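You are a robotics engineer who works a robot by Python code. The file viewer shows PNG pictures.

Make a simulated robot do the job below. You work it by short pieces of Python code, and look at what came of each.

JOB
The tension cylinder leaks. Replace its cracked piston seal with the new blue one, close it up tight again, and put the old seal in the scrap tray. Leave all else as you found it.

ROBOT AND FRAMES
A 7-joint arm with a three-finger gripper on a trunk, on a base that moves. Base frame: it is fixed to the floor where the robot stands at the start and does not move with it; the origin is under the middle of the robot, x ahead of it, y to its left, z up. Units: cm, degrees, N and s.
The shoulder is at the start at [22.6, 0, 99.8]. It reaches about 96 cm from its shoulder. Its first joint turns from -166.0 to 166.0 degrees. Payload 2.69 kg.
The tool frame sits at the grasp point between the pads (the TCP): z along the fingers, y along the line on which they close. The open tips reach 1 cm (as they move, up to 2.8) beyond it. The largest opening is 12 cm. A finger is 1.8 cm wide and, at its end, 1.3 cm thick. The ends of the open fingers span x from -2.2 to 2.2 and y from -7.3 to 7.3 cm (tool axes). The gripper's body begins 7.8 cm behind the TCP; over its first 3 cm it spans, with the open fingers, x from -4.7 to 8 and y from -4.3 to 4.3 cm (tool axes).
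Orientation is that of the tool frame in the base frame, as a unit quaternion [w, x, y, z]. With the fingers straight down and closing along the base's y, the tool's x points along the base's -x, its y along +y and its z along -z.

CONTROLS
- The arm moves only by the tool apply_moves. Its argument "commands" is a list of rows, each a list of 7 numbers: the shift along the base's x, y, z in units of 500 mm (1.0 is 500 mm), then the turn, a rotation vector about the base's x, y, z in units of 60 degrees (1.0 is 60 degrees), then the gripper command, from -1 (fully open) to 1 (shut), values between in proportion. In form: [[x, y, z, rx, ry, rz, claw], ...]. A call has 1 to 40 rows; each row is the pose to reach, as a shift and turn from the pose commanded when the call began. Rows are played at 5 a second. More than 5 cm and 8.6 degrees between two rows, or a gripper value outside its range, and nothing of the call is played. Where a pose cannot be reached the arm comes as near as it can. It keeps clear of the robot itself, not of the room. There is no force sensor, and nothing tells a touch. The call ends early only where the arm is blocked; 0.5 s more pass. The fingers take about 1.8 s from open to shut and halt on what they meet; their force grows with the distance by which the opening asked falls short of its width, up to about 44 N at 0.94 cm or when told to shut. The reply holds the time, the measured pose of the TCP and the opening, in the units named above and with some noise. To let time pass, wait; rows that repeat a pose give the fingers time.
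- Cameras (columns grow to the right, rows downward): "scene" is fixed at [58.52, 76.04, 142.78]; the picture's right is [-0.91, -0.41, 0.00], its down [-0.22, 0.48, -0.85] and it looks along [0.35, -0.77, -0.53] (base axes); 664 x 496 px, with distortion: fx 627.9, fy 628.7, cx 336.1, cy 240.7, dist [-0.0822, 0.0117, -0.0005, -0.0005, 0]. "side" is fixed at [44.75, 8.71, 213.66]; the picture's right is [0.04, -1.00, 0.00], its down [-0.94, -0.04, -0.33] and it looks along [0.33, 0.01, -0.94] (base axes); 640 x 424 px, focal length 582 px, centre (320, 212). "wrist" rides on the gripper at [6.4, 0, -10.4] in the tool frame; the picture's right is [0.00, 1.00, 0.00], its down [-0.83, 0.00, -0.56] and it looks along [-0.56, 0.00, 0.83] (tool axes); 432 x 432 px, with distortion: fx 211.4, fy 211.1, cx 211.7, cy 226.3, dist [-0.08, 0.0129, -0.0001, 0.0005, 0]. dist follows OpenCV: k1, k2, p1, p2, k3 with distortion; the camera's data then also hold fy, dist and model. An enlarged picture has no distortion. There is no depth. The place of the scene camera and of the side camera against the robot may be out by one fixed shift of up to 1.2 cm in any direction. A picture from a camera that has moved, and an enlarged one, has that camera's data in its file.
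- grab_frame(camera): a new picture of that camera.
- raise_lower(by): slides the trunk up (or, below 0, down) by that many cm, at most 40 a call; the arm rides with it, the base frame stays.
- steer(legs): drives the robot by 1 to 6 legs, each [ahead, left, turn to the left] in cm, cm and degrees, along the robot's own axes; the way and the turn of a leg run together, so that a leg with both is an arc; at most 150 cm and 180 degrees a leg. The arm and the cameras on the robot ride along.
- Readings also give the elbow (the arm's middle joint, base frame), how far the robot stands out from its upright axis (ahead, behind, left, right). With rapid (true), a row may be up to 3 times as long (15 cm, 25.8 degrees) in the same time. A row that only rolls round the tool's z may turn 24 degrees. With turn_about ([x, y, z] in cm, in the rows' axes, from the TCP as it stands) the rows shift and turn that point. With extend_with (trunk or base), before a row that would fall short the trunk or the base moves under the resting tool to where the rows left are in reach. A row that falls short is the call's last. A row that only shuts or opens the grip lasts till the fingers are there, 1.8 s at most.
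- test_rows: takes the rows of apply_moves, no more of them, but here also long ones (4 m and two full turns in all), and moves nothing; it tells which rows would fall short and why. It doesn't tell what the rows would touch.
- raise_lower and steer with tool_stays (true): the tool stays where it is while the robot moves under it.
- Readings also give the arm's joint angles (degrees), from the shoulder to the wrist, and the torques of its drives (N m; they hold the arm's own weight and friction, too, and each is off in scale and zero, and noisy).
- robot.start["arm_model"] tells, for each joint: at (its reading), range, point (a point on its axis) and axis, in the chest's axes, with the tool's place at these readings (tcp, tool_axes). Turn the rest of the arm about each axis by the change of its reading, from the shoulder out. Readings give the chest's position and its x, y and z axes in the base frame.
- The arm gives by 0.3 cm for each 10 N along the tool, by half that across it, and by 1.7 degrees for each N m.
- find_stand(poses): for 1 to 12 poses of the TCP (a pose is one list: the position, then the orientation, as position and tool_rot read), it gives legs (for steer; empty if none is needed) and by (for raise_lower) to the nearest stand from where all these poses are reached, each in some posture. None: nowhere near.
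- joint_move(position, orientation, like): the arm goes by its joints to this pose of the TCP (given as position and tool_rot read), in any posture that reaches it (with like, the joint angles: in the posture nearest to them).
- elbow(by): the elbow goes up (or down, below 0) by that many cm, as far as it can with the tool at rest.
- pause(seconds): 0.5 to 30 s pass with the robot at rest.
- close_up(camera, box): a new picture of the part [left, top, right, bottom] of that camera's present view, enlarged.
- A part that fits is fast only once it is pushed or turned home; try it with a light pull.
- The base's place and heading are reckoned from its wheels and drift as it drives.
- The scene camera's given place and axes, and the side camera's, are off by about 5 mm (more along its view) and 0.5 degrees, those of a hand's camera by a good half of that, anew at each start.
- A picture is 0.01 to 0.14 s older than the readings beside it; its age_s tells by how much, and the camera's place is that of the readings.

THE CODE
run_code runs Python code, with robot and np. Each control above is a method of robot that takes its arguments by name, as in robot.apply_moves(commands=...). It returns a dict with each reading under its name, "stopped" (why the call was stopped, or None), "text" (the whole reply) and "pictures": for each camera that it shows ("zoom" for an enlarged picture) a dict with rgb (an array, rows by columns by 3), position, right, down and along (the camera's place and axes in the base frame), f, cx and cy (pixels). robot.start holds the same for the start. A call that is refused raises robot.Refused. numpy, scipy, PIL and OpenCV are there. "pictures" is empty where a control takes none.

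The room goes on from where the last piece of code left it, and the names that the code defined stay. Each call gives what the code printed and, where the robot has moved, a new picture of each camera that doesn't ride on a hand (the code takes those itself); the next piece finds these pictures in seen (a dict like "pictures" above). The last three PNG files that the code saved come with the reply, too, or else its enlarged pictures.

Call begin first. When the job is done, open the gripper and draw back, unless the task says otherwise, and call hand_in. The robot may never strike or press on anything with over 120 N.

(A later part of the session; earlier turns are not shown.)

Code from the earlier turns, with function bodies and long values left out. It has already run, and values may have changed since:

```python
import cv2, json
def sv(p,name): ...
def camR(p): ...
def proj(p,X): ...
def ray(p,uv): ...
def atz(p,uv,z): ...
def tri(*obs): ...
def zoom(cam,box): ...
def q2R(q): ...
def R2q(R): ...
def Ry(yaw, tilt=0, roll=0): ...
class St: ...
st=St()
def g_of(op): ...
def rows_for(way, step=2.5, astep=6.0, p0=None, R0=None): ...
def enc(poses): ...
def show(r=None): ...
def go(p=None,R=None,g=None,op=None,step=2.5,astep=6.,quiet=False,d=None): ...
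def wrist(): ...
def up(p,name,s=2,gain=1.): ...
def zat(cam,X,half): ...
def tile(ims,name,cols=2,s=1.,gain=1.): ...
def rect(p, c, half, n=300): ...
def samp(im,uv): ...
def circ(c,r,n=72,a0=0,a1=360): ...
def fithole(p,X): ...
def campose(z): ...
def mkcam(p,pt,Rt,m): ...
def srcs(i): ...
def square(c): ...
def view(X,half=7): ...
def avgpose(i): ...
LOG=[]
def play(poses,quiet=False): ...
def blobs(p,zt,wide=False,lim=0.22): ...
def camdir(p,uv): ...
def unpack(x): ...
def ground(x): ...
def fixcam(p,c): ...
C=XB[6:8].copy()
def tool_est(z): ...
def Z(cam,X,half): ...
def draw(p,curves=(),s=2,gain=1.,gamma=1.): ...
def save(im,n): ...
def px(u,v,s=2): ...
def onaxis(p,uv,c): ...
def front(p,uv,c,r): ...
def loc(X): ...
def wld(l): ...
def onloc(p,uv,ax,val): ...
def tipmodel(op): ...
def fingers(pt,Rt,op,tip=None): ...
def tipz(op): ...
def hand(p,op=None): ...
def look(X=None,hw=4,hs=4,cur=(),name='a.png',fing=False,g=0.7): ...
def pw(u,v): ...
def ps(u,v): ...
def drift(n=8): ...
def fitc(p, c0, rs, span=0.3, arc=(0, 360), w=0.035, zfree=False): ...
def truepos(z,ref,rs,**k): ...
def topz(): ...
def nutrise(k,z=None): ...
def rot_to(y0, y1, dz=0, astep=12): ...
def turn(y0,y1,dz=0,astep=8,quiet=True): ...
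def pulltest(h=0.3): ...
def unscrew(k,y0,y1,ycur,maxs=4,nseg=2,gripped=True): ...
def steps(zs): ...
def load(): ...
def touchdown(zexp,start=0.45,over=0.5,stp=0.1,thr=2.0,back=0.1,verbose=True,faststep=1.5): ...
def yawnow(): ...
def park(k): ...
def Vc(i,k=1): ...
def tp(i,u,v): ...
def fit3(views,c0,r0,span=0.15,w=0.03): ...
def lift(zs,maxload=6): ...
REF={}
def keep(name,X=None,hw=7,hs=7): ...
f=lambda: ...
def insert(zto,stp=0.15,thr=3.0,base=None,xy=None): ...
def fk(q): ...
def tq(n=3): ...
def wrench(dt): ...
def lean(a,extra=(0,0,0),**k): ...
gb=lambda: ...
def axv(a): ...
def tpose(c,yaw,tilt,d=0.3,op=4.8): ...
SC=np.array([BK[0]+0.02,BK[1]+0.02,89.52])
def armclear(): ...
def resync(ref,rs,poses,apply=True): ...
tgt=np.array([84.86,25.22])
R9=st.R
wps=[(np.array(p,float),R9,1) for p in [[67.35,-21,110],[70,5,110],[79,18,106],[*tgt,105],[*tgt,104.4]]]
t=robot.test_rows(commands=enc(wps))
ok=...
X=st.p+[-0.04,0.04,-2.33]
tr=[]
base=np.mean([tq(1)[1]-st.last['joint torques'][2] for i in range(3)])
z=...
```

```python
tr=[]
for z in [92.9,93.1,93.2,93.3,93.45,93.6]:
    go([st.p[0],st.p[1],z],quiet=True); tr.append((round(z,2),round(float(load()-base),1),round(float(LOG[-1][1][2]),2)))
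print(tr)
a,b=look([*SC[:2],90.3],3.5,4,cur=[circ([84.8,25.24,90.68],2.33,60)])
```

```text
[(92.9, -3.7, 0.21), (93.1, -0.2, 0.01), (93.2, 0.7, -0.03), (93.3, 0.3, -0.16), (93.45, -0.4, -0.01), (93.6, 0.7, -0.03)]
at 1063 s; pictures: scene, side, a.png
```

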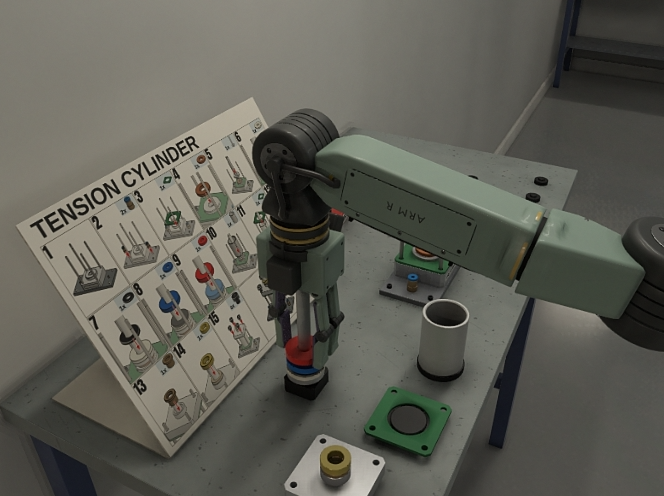

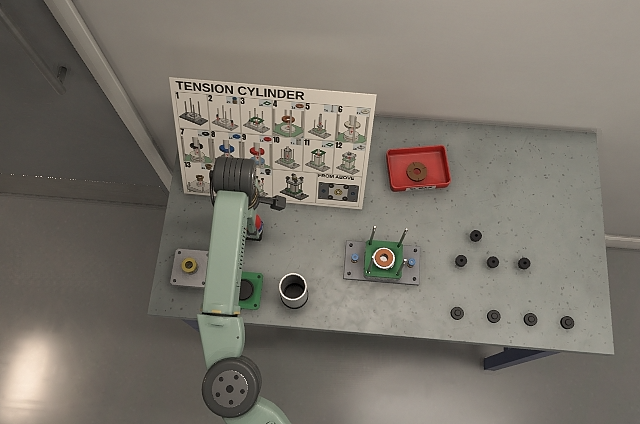

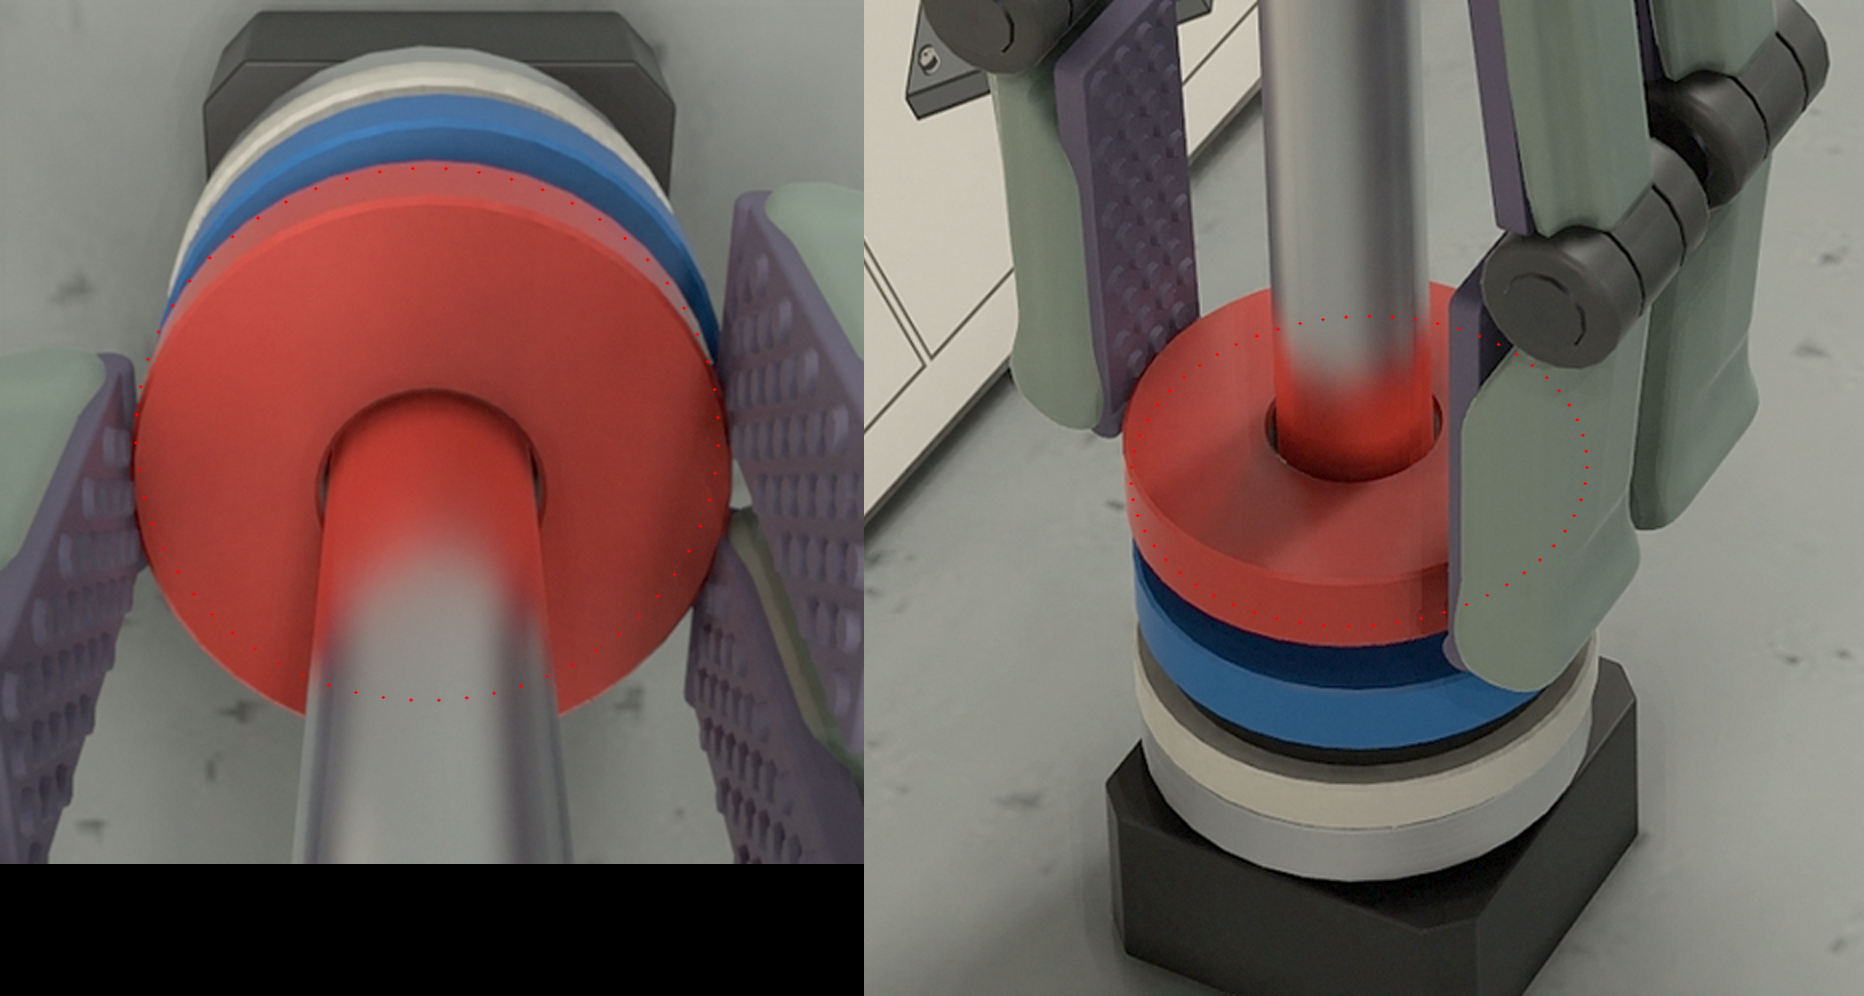

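```python
go([st.p[0]-0.02,st.p[1],93.05],step=0.3,quiet=True); go(op=5.0,quiet=True); go(op=5.5,quiet=True); go(d=[0,0,1.4],step=0.7,quiet=True)
z1=Z('scene',[*SC[:2],90.0],3)
go(op=2.3); 
base=np.mean([load() for i in range(1)]+[ (lambda t:t[1]-t[2])(tq(2))]); tr=[]
z=94.0; go([st.p[0],st.p[1],z],quiet=True)
while z>92.3:
    z-=0.1; go([st.p[0],st.p[1],z],quiet=True); tr.append((round(z,2),round(float(load()-base),1),round(float(LOG[-1][1][2]),2)))
    if load()<base-13: break
print(base,tr)
z2=Z('scene',[*SC[:2],90.0],3)
save(np.hstack([draw(z1,[],2,1.3,.7)[:,300:1050],draw(z2,[],2,1.3,.7)[:,300:1050]]),'a.png')
```

```text
t 1067.5 p [84.87, 25.17, 94.5] ypr [87.08 -0.16  0.  ] err [ 0.08 -0.07  0.05] op 2.27 j [-46.4, 100.1, 83.3, 48.0, 87.0, 101.7, 90.5] tq [-0.71, 24.84, -6.92, 0.5, 0.01, 0.3, 0.48] stop None
31.615 [(93.9, -0.8, -0.1), (93.8, -0.7, -0.01), (93.7, -0.7, -0.02), (93.6, -0.1, -0.0), (93.5, -3.7, 0.1), (93.4, -3.3, 0.2), (93.3, -5.0, 0.29), (93.2, -7.1, 0.39), (93.1, -8.8, 0.49), (93.0, -9.7, 0.59), (92.9, -10.9, 0.69), (92.8, -13.4, 0.79)]
at 1074 s; pictures: scene, side, a.png
```

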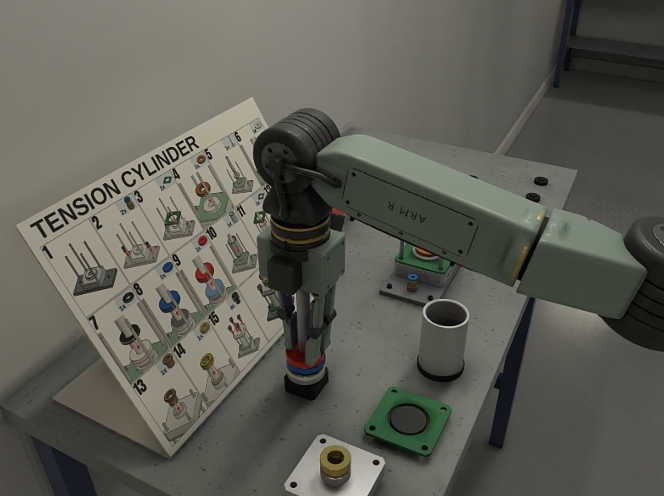

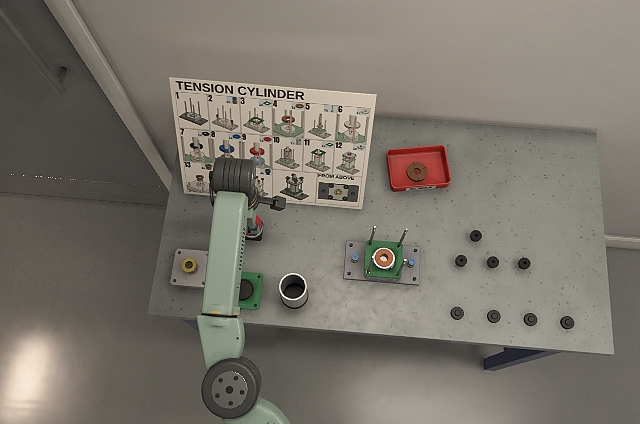

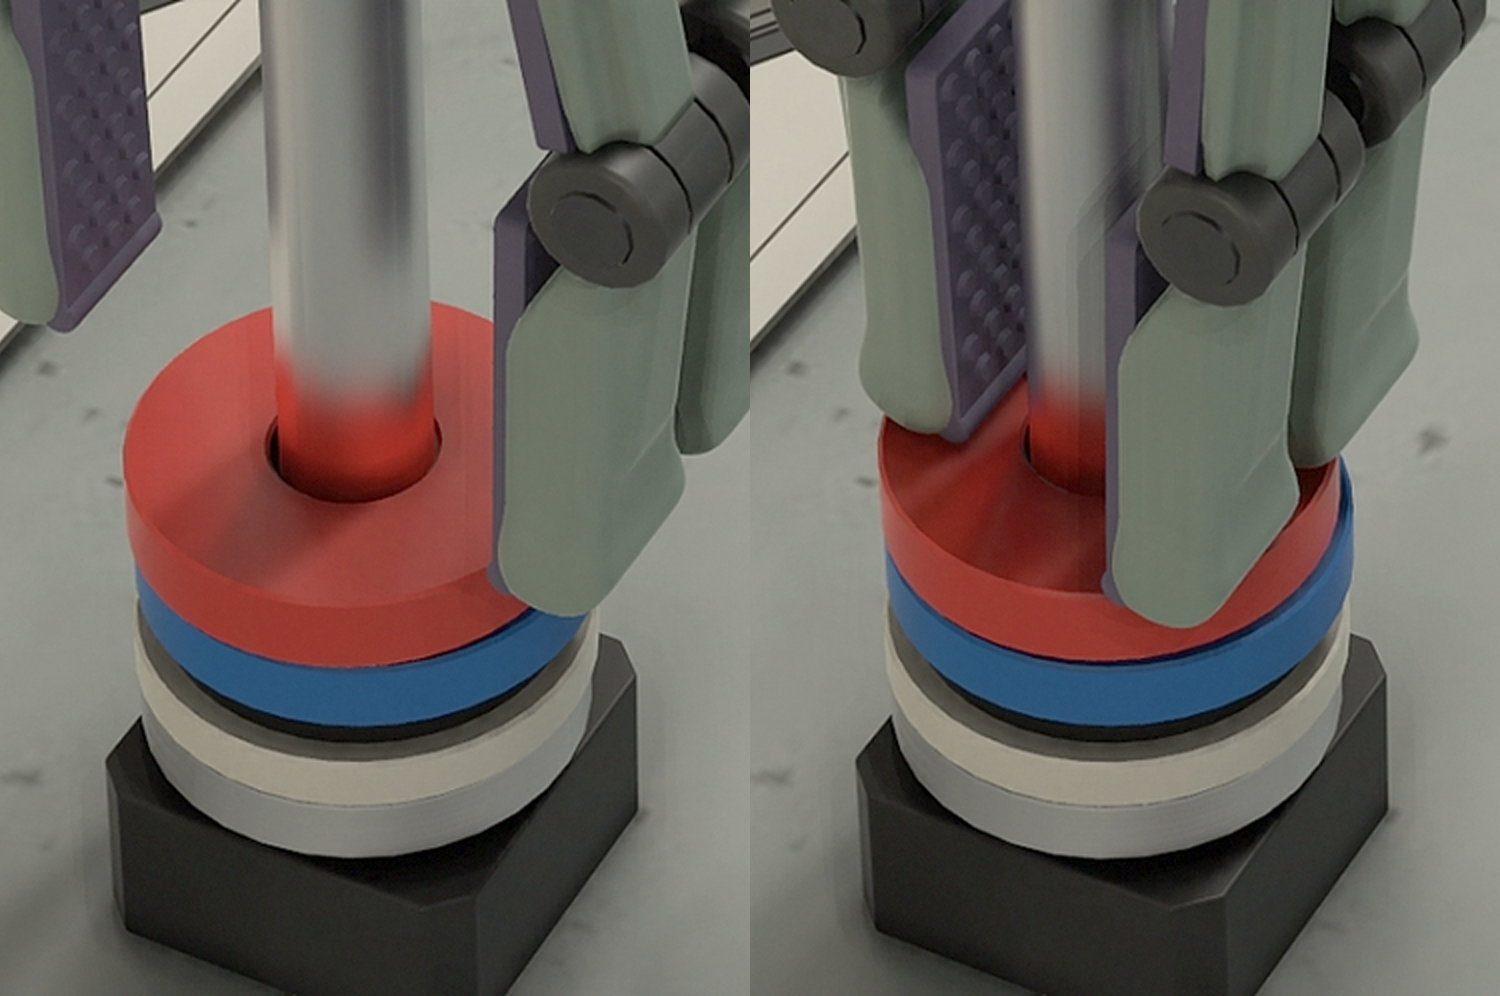

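```python
go([st.p[0],st.p[1],94.4],step=0.5,quiet=True); go(op=5.6,quiet=True)
z1=Z('scene',[*SC[:2],90.0],3)
go([st.p[0],st.p[1],93.13],step=0.5,quiet=True); print(load()-base); go(op=5.0,quiet=True); go(op=4.0)
tr=[]
for z in [93.23,93.33,93.45,93.6]:
    go([st.p[0],st.p[1],z],quiet=True); tr.append((round(z,2),round(float(load()-base),1),round(float(LOG[-1][1][2]),2)))
    if load()-base>4.5: break
print(tr)
z2=Z('scene',[*SC[:2],90.0],3)
save(np.hstack([draw(z1,[],2,1.3,.7)[:,300:1050],draw(z2,[],2,1.3,.7)[:,300:1050]]),'a.png')
```

```text
0.46499999999999986
t 1077.9 p [84.96, 25.1, 93.23] ypr [86.92  0.17  0.16] err [ 0.17 -0.14  0.1 ] op 4.6 j [-46.9, 99.2, 83.7, 48.9, 87.1, 100.9, 90.1] tq [-0.96, 24.72, -6.5, 1.2, 0.06, 0.3, 0.36] stop None
[(93.23, 1.3, 0.0), (93.33, 4.1, -0.1), (93.45, 3.6, -0.14), (93.6, 3.3, -0.13)]
at 1080 s; pictures: scene, side, a.png
```

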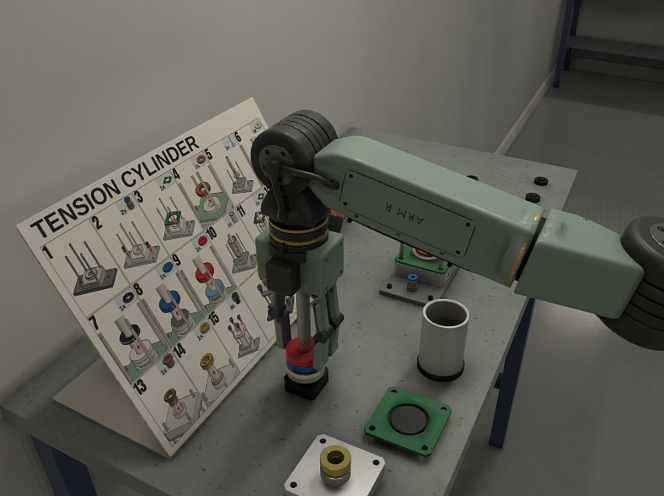

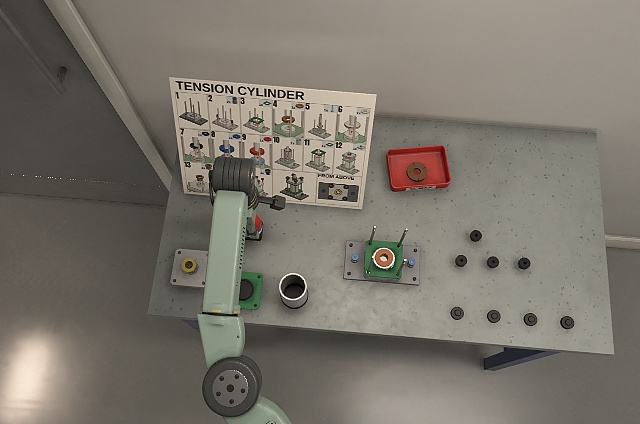

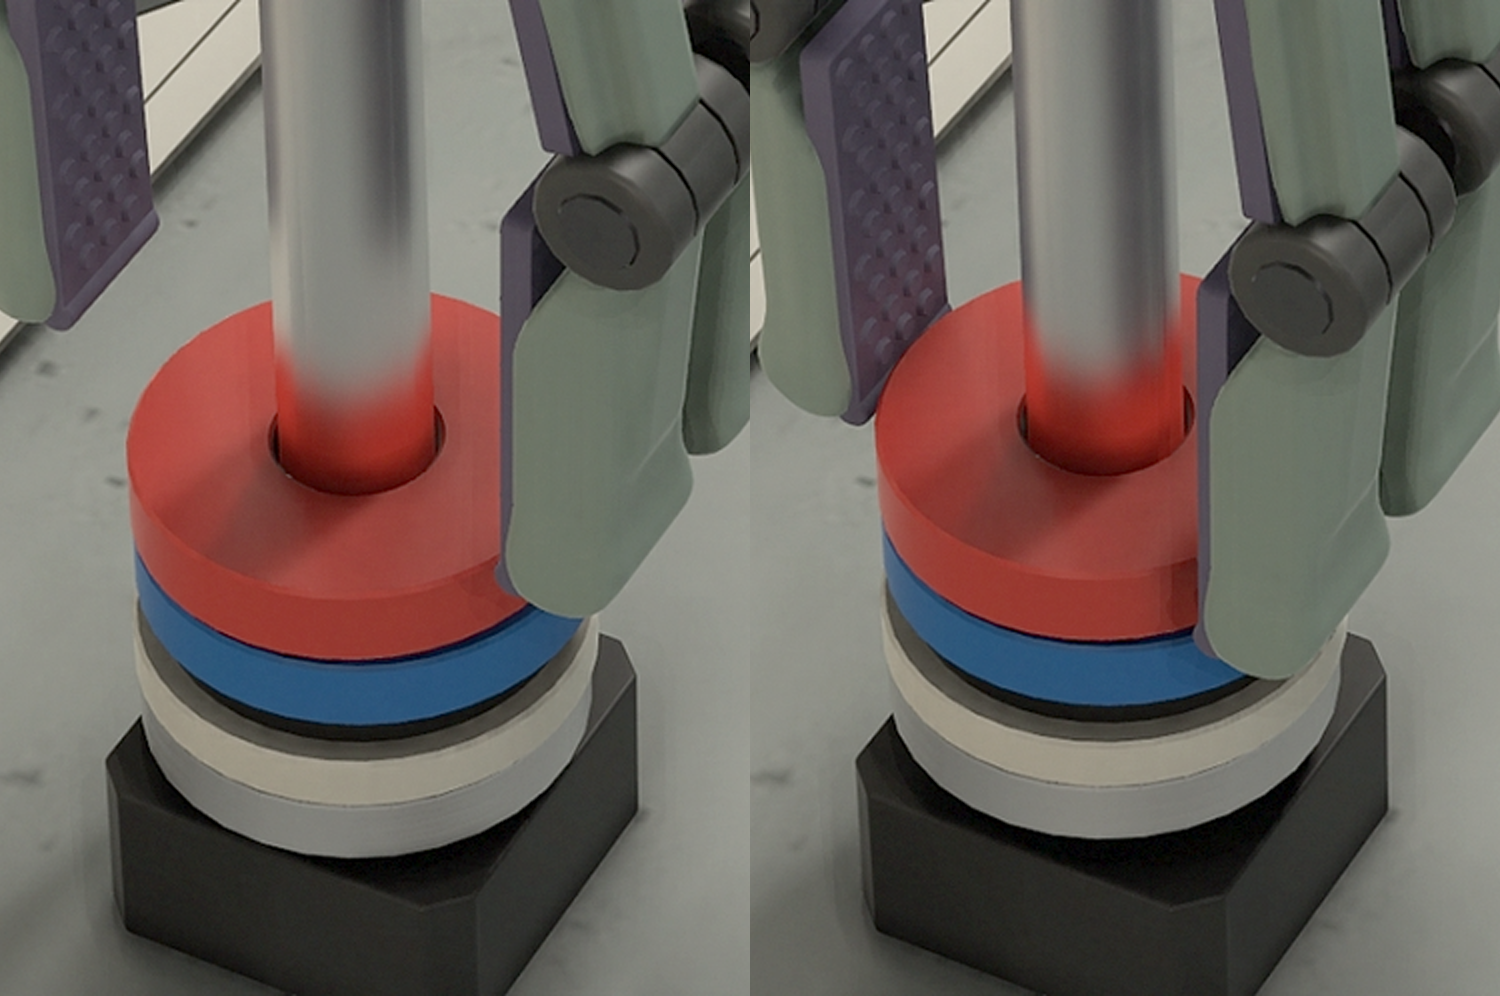

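```python
go([st.p[0],st.p[1],93.13],step=0.25,quiet=True); print(load()-base)
go(op=5.0,quiet=True); go(op=5.5,quiet=True); go([84.76,25.26,95.4],step=0.8,quiet=True); go(op=2.4)
a,b=look([84.8,25.24,92],3.5,4.5)
print(REF.keys()); 
for k in ['piston98.2','piston102']:
    if k in REF: print(k,REF[k][0])
```

```text
-0.884999999999998
t 1083.6 p [84.83, 25.25, 95.32] ypr [86.92  0.    0.16] err [ 0.07 -0.01 -0.08] op 2.41 j [-45.8, 101.0, 83.2, 46.6, 86.5, 102.6, 91.1] tq [-0.03, 24.24, -6.58, 0.16, 0.08, 0.28, 0.47] stop None
dict_keys(['head101.5', 'head104', 'head107', 'gasket101.4', 'gasket103.2', 'tube96.8', 'tube99.6', 'tube102.6', 'piston98.2', 'piston102', 'red102'])
piston98.2 [78.318 -4.472 98.2  ]
piston102 [ 78.318  -4.472 102.   ]
at 1084 s; pictures: scene, side, a.png
```

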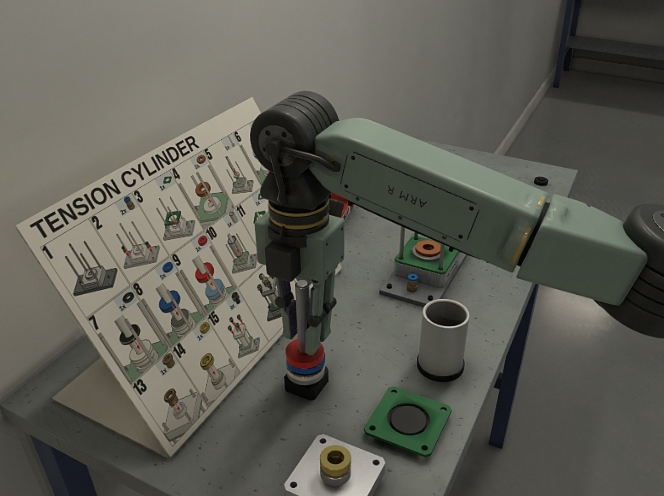

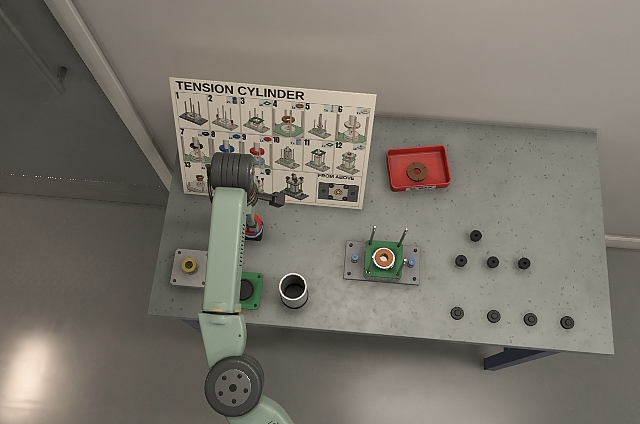

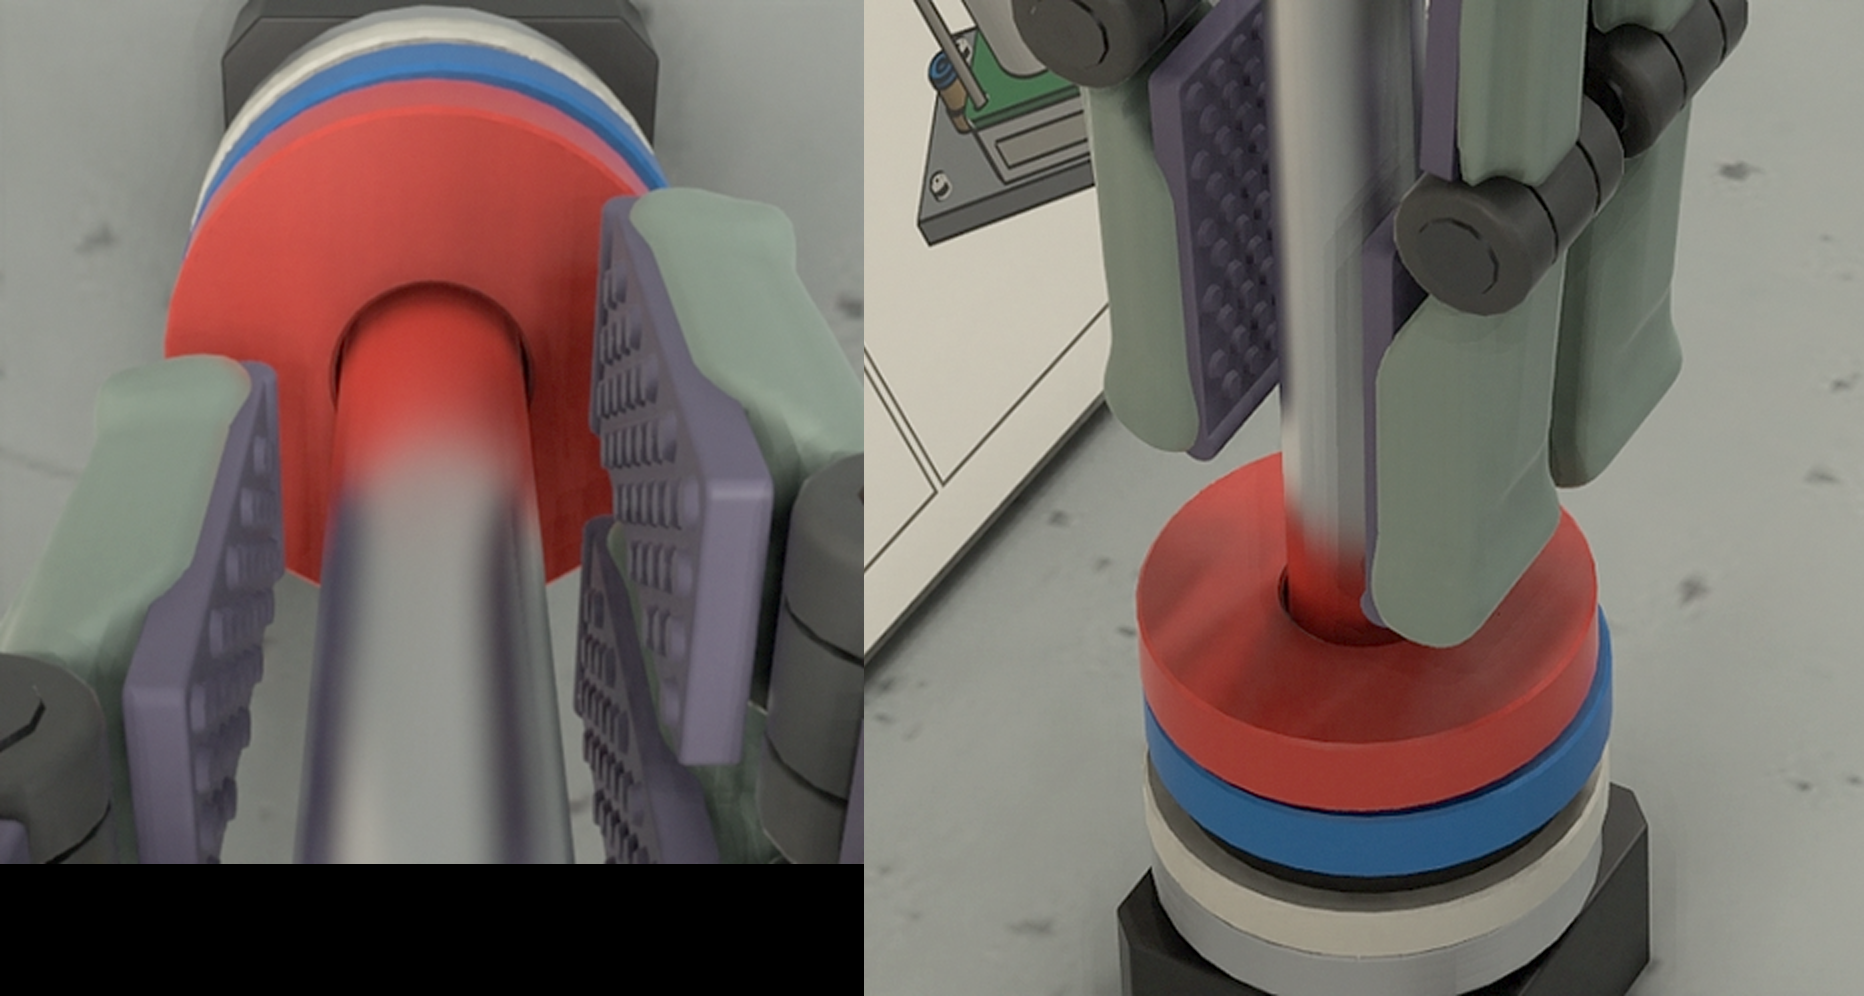

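```python
go(op=1.9,quiet=True); go(g=1)
lift([95.7,96.2,97,98,99.5],maxload=6.5)
wps=[(np.array(p,float),R9,1) for p in [[82,18,103],[79,7,112],[*C,112],[*C,102]]]
t=robot.test_rows(commands=enc(wps)); print(t['text'])
assert 'every row' in t['text']
for p,R_,g in wps[:3]: go(p,step=2,quiet=True)
show(st.last)
a,b=look([*C,102],6,9)
```

```text
t 1085.2 p [84.84, 25.25, 95.32] ypr [86.92  0.09  0.24] err [ 0.08 -0.01 -0.08] op 1.49 j [-45.8, 101.0, 83.2, 46.6, 86.5, 102.6, 91.2] tq [-0.46, 25.23, -6.78, 1.12, 0.1, 0.26, 0.42] stop None
32.01 [(95.7, 34.8, [0.02, -0.04, -0.07], 1.49), (96.2, 34.0, [0.08, 0.01, -0.15], 1.49), (97.0, 33.8, [0.05, 0.0, 0.05], 1.49), (98.0, 33.5, [0.11, -0.15, -0.08], 1.49), (99.5, 33.3, [0.11, -0.11, -0.06], 1.49)]
every row is in reach
!! near joint limit [-41.8, 114.8, 73.9, 62.3, 73.6, 114.8, 65.2]
t 1094.0 p [78.39, -4.53, 111.93] ypr [87.08  0.17  0.16] err [ 0.07 -0.06 -0.07] op 1.49 j [-32.1, 115.8, 74.8, 65.2, 71.0, 113.5, 52.4] tq [-1.1, 21.34, -9.06, -1.46, -0.05, 0.18, 0.41] stop None
at 1094 s; pictures: scene, side, a.png
```

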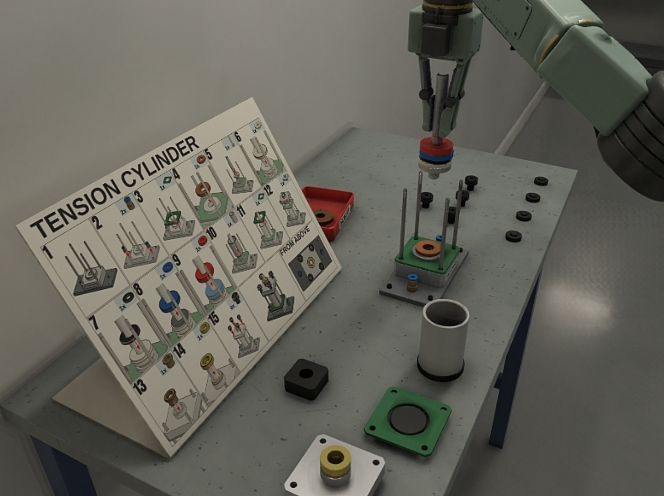

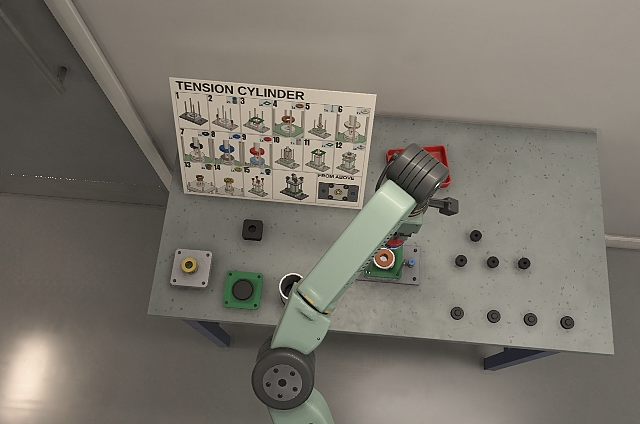

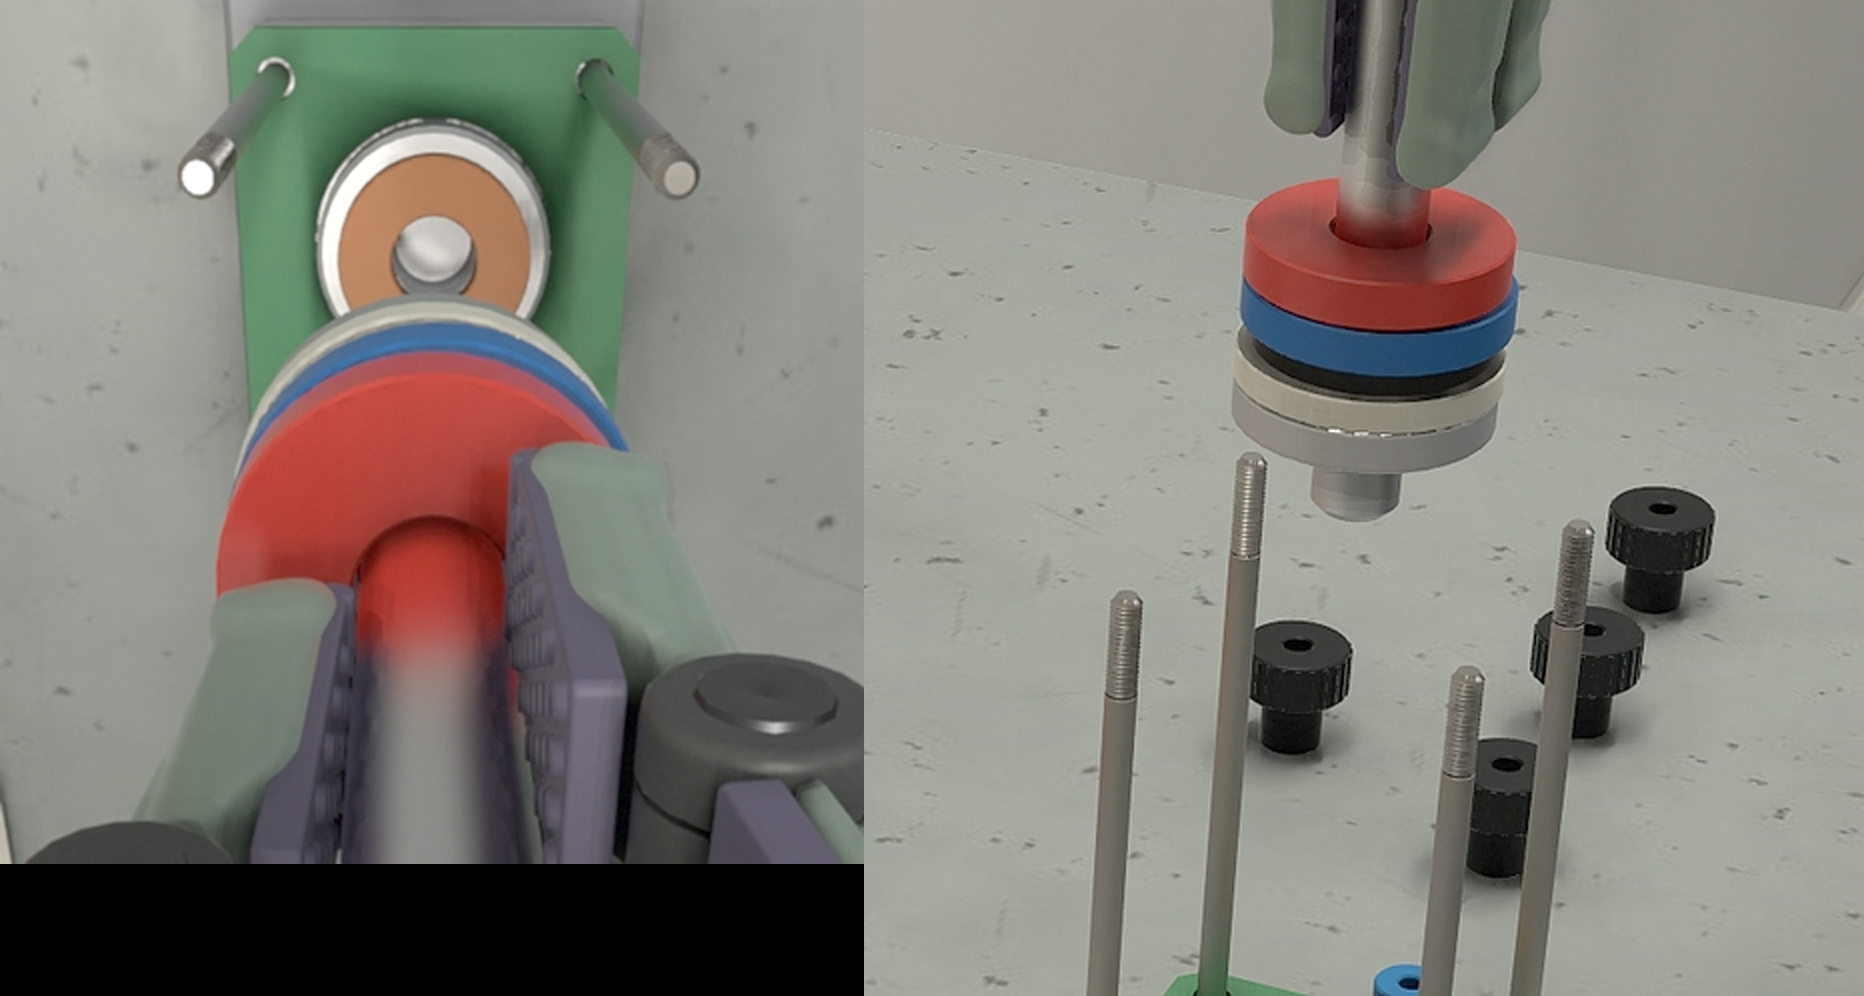

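```python
go([C[0]-0.04,C[1]+0.02,102],step=1.2)
def cmp(name,X,h=4.5,cur=()):
    p0,R0,w0,s0=REF[name]
    w=Z('wrist',X,h); s=Z('scene',X,h)
    def warp(src,dst):
        # re-render src in dst's view, assuming a common centre (scene) or plane (wrist)
        H,W=dst['rgb'].shape[:2]; uv=np.array([[0,0],[W-1,0],[W-1,H-1],[0,H-1]],float)
        P=np.array([atz(dst,u,X[2]) for u in uv]); q=proj(src,P)
        M=cv2.getPerspectiveTransform(q.astype(np.float32),uv.astype(np.float32))
        o=dict(dst); o['rgb']=cv2.warpPerspective(src['rgb'],M,(W,H),flags=cv2.INTER_CUBIC); return o
    A=[draw(q,list(cur),2,1.3,.7)[:,260:1060] for q in (warp(s0,s),s)]
    save(np.hstack(A),'a.png')
    save(np.hstack([draw(q,list(cur),2,1.3,.7) for q in (warp(w0,w),w)]),'b.png')
    return w,s
w,s=cmp('piston102',np.array([*C,94.0]),5,cur=[circ([*C,90.0],0.9,24),circ([*C,92.0],0.55,24),circ([*C,97.36],2.33,48)])
```

```text
t 1096.3 p [78.41, -4.49, 102.02] ypr [86.92  0.09  0.24] err [ 0.13 -0.04  0.02] op 1.49 j [-37.4, 107.8, 77.9, 79.1, 74.1, 104.8, 47.3] tq [-0.4, 21.36, -10.83, -1.43, -0.05, 0.29, 0.49] stop None
at 1096 s; pictures: scene, side, a.png, b.png
```

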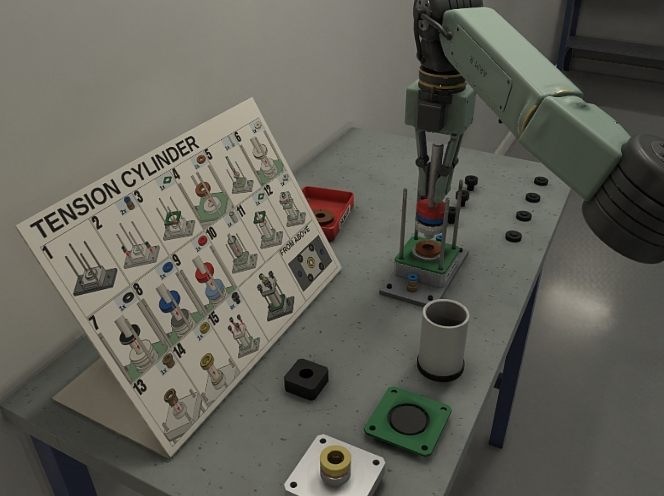

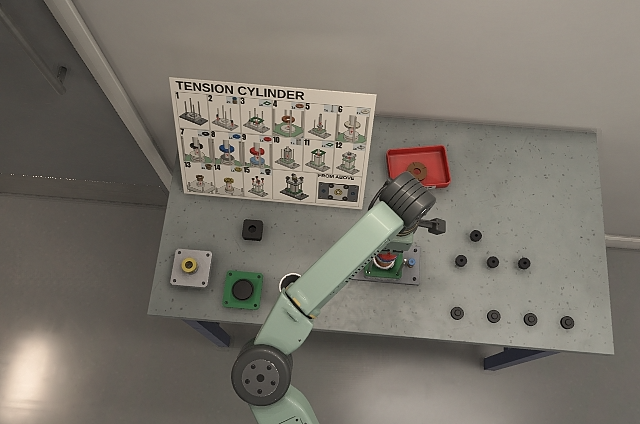

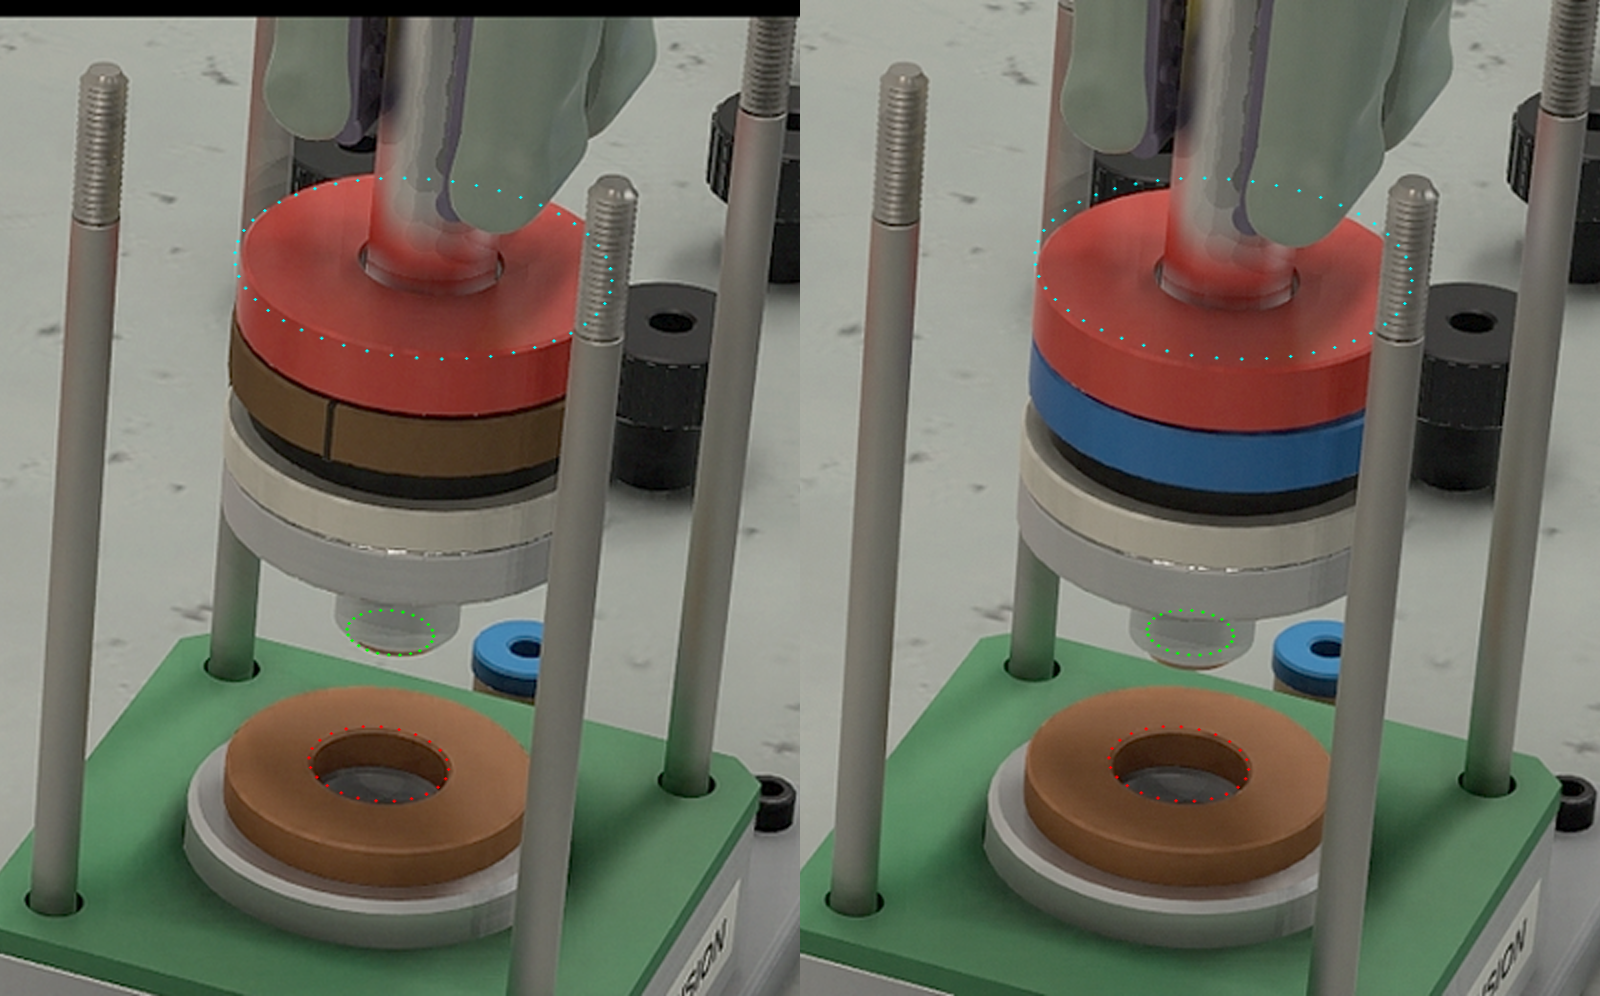

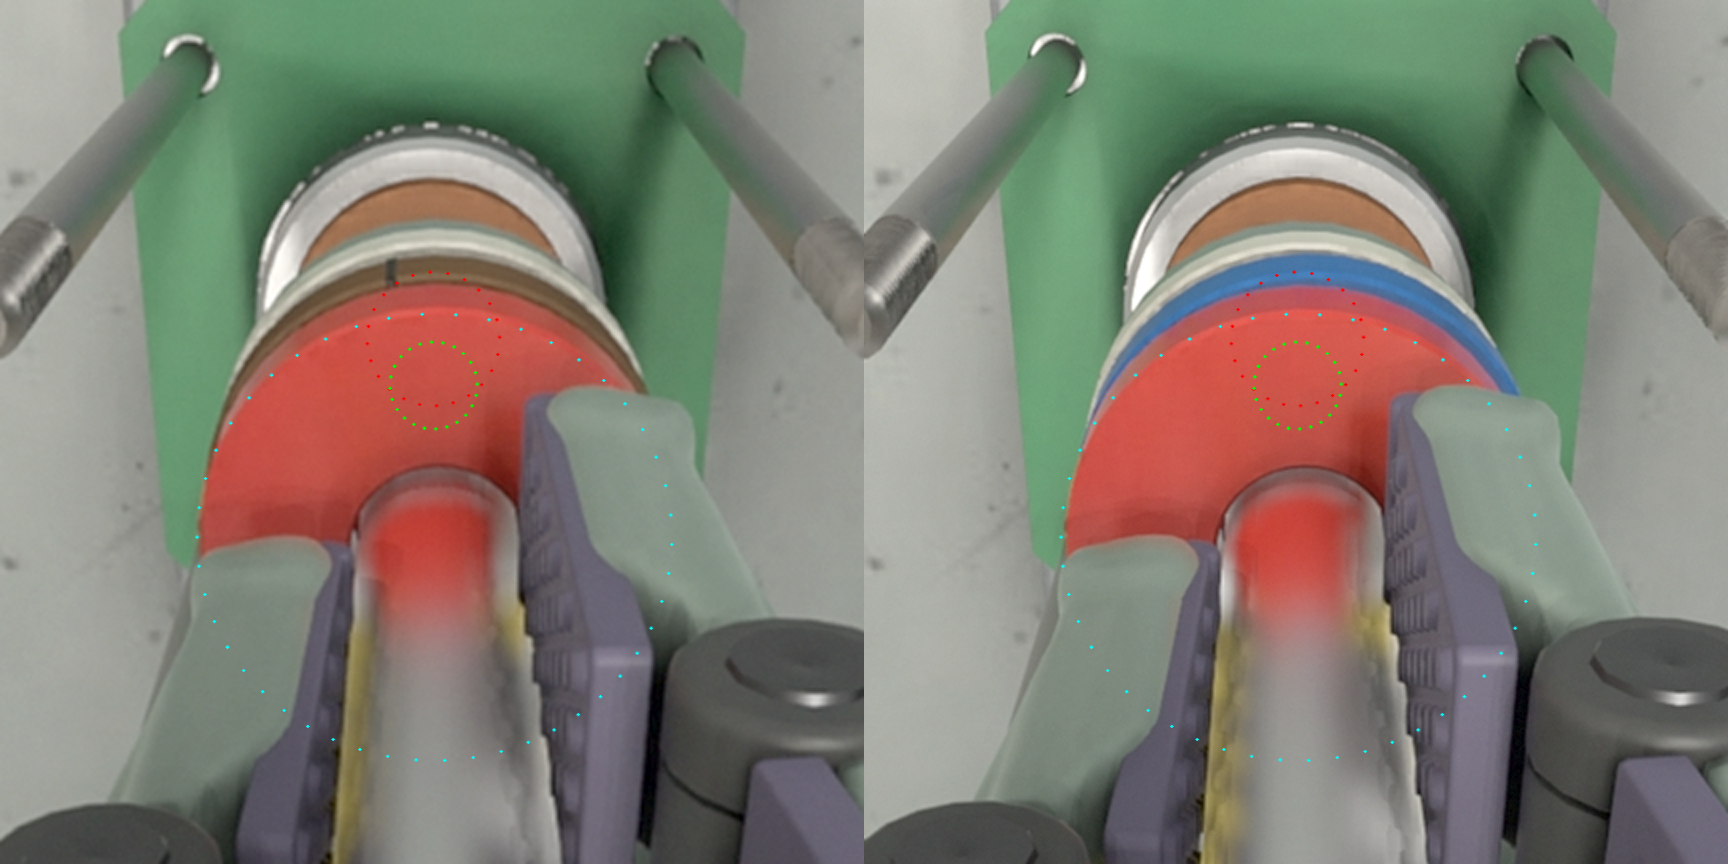

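```python
go([st.p[0],st.p[1],101.0],step=0.6,quiet=True)
ok=insert(98.0,stp=0.15,thr=2.5)
w,s=cmp('piston98.2',np.array([*C,91.5]),4.5)
```

```text
contact 30.8 [(100.85, 31.5, 0.02), (100.7, 30.5, 0.2), (100.55, 30.8, 0.03), (100.4, 31.9, 0.11), (100.25, 31.3, -0.03), (100.1, 31.2, 0.0), (99.95, 31.2, 0.01), (99.8, 31.5, 0.09), (99.65, 31.5, 0.07), (99.5, 31.0, 0.07), (99.35, 30.8, 0.02), (99.2, 31.4, -0.02), (99.05, 30.7, 0.06), (98.9, 31.5, 0.14), (98.75, 31.5, 0.15), (98.6, 31.2, 0.04), (98.45, 30.7, -0.04), (98.3, 31.9, -0.07), (98.15, 29.1, 0.06), (98.0, 26.1, 0.21)]
at 1107 s; pictures: scene, side, a.png, b.png
```

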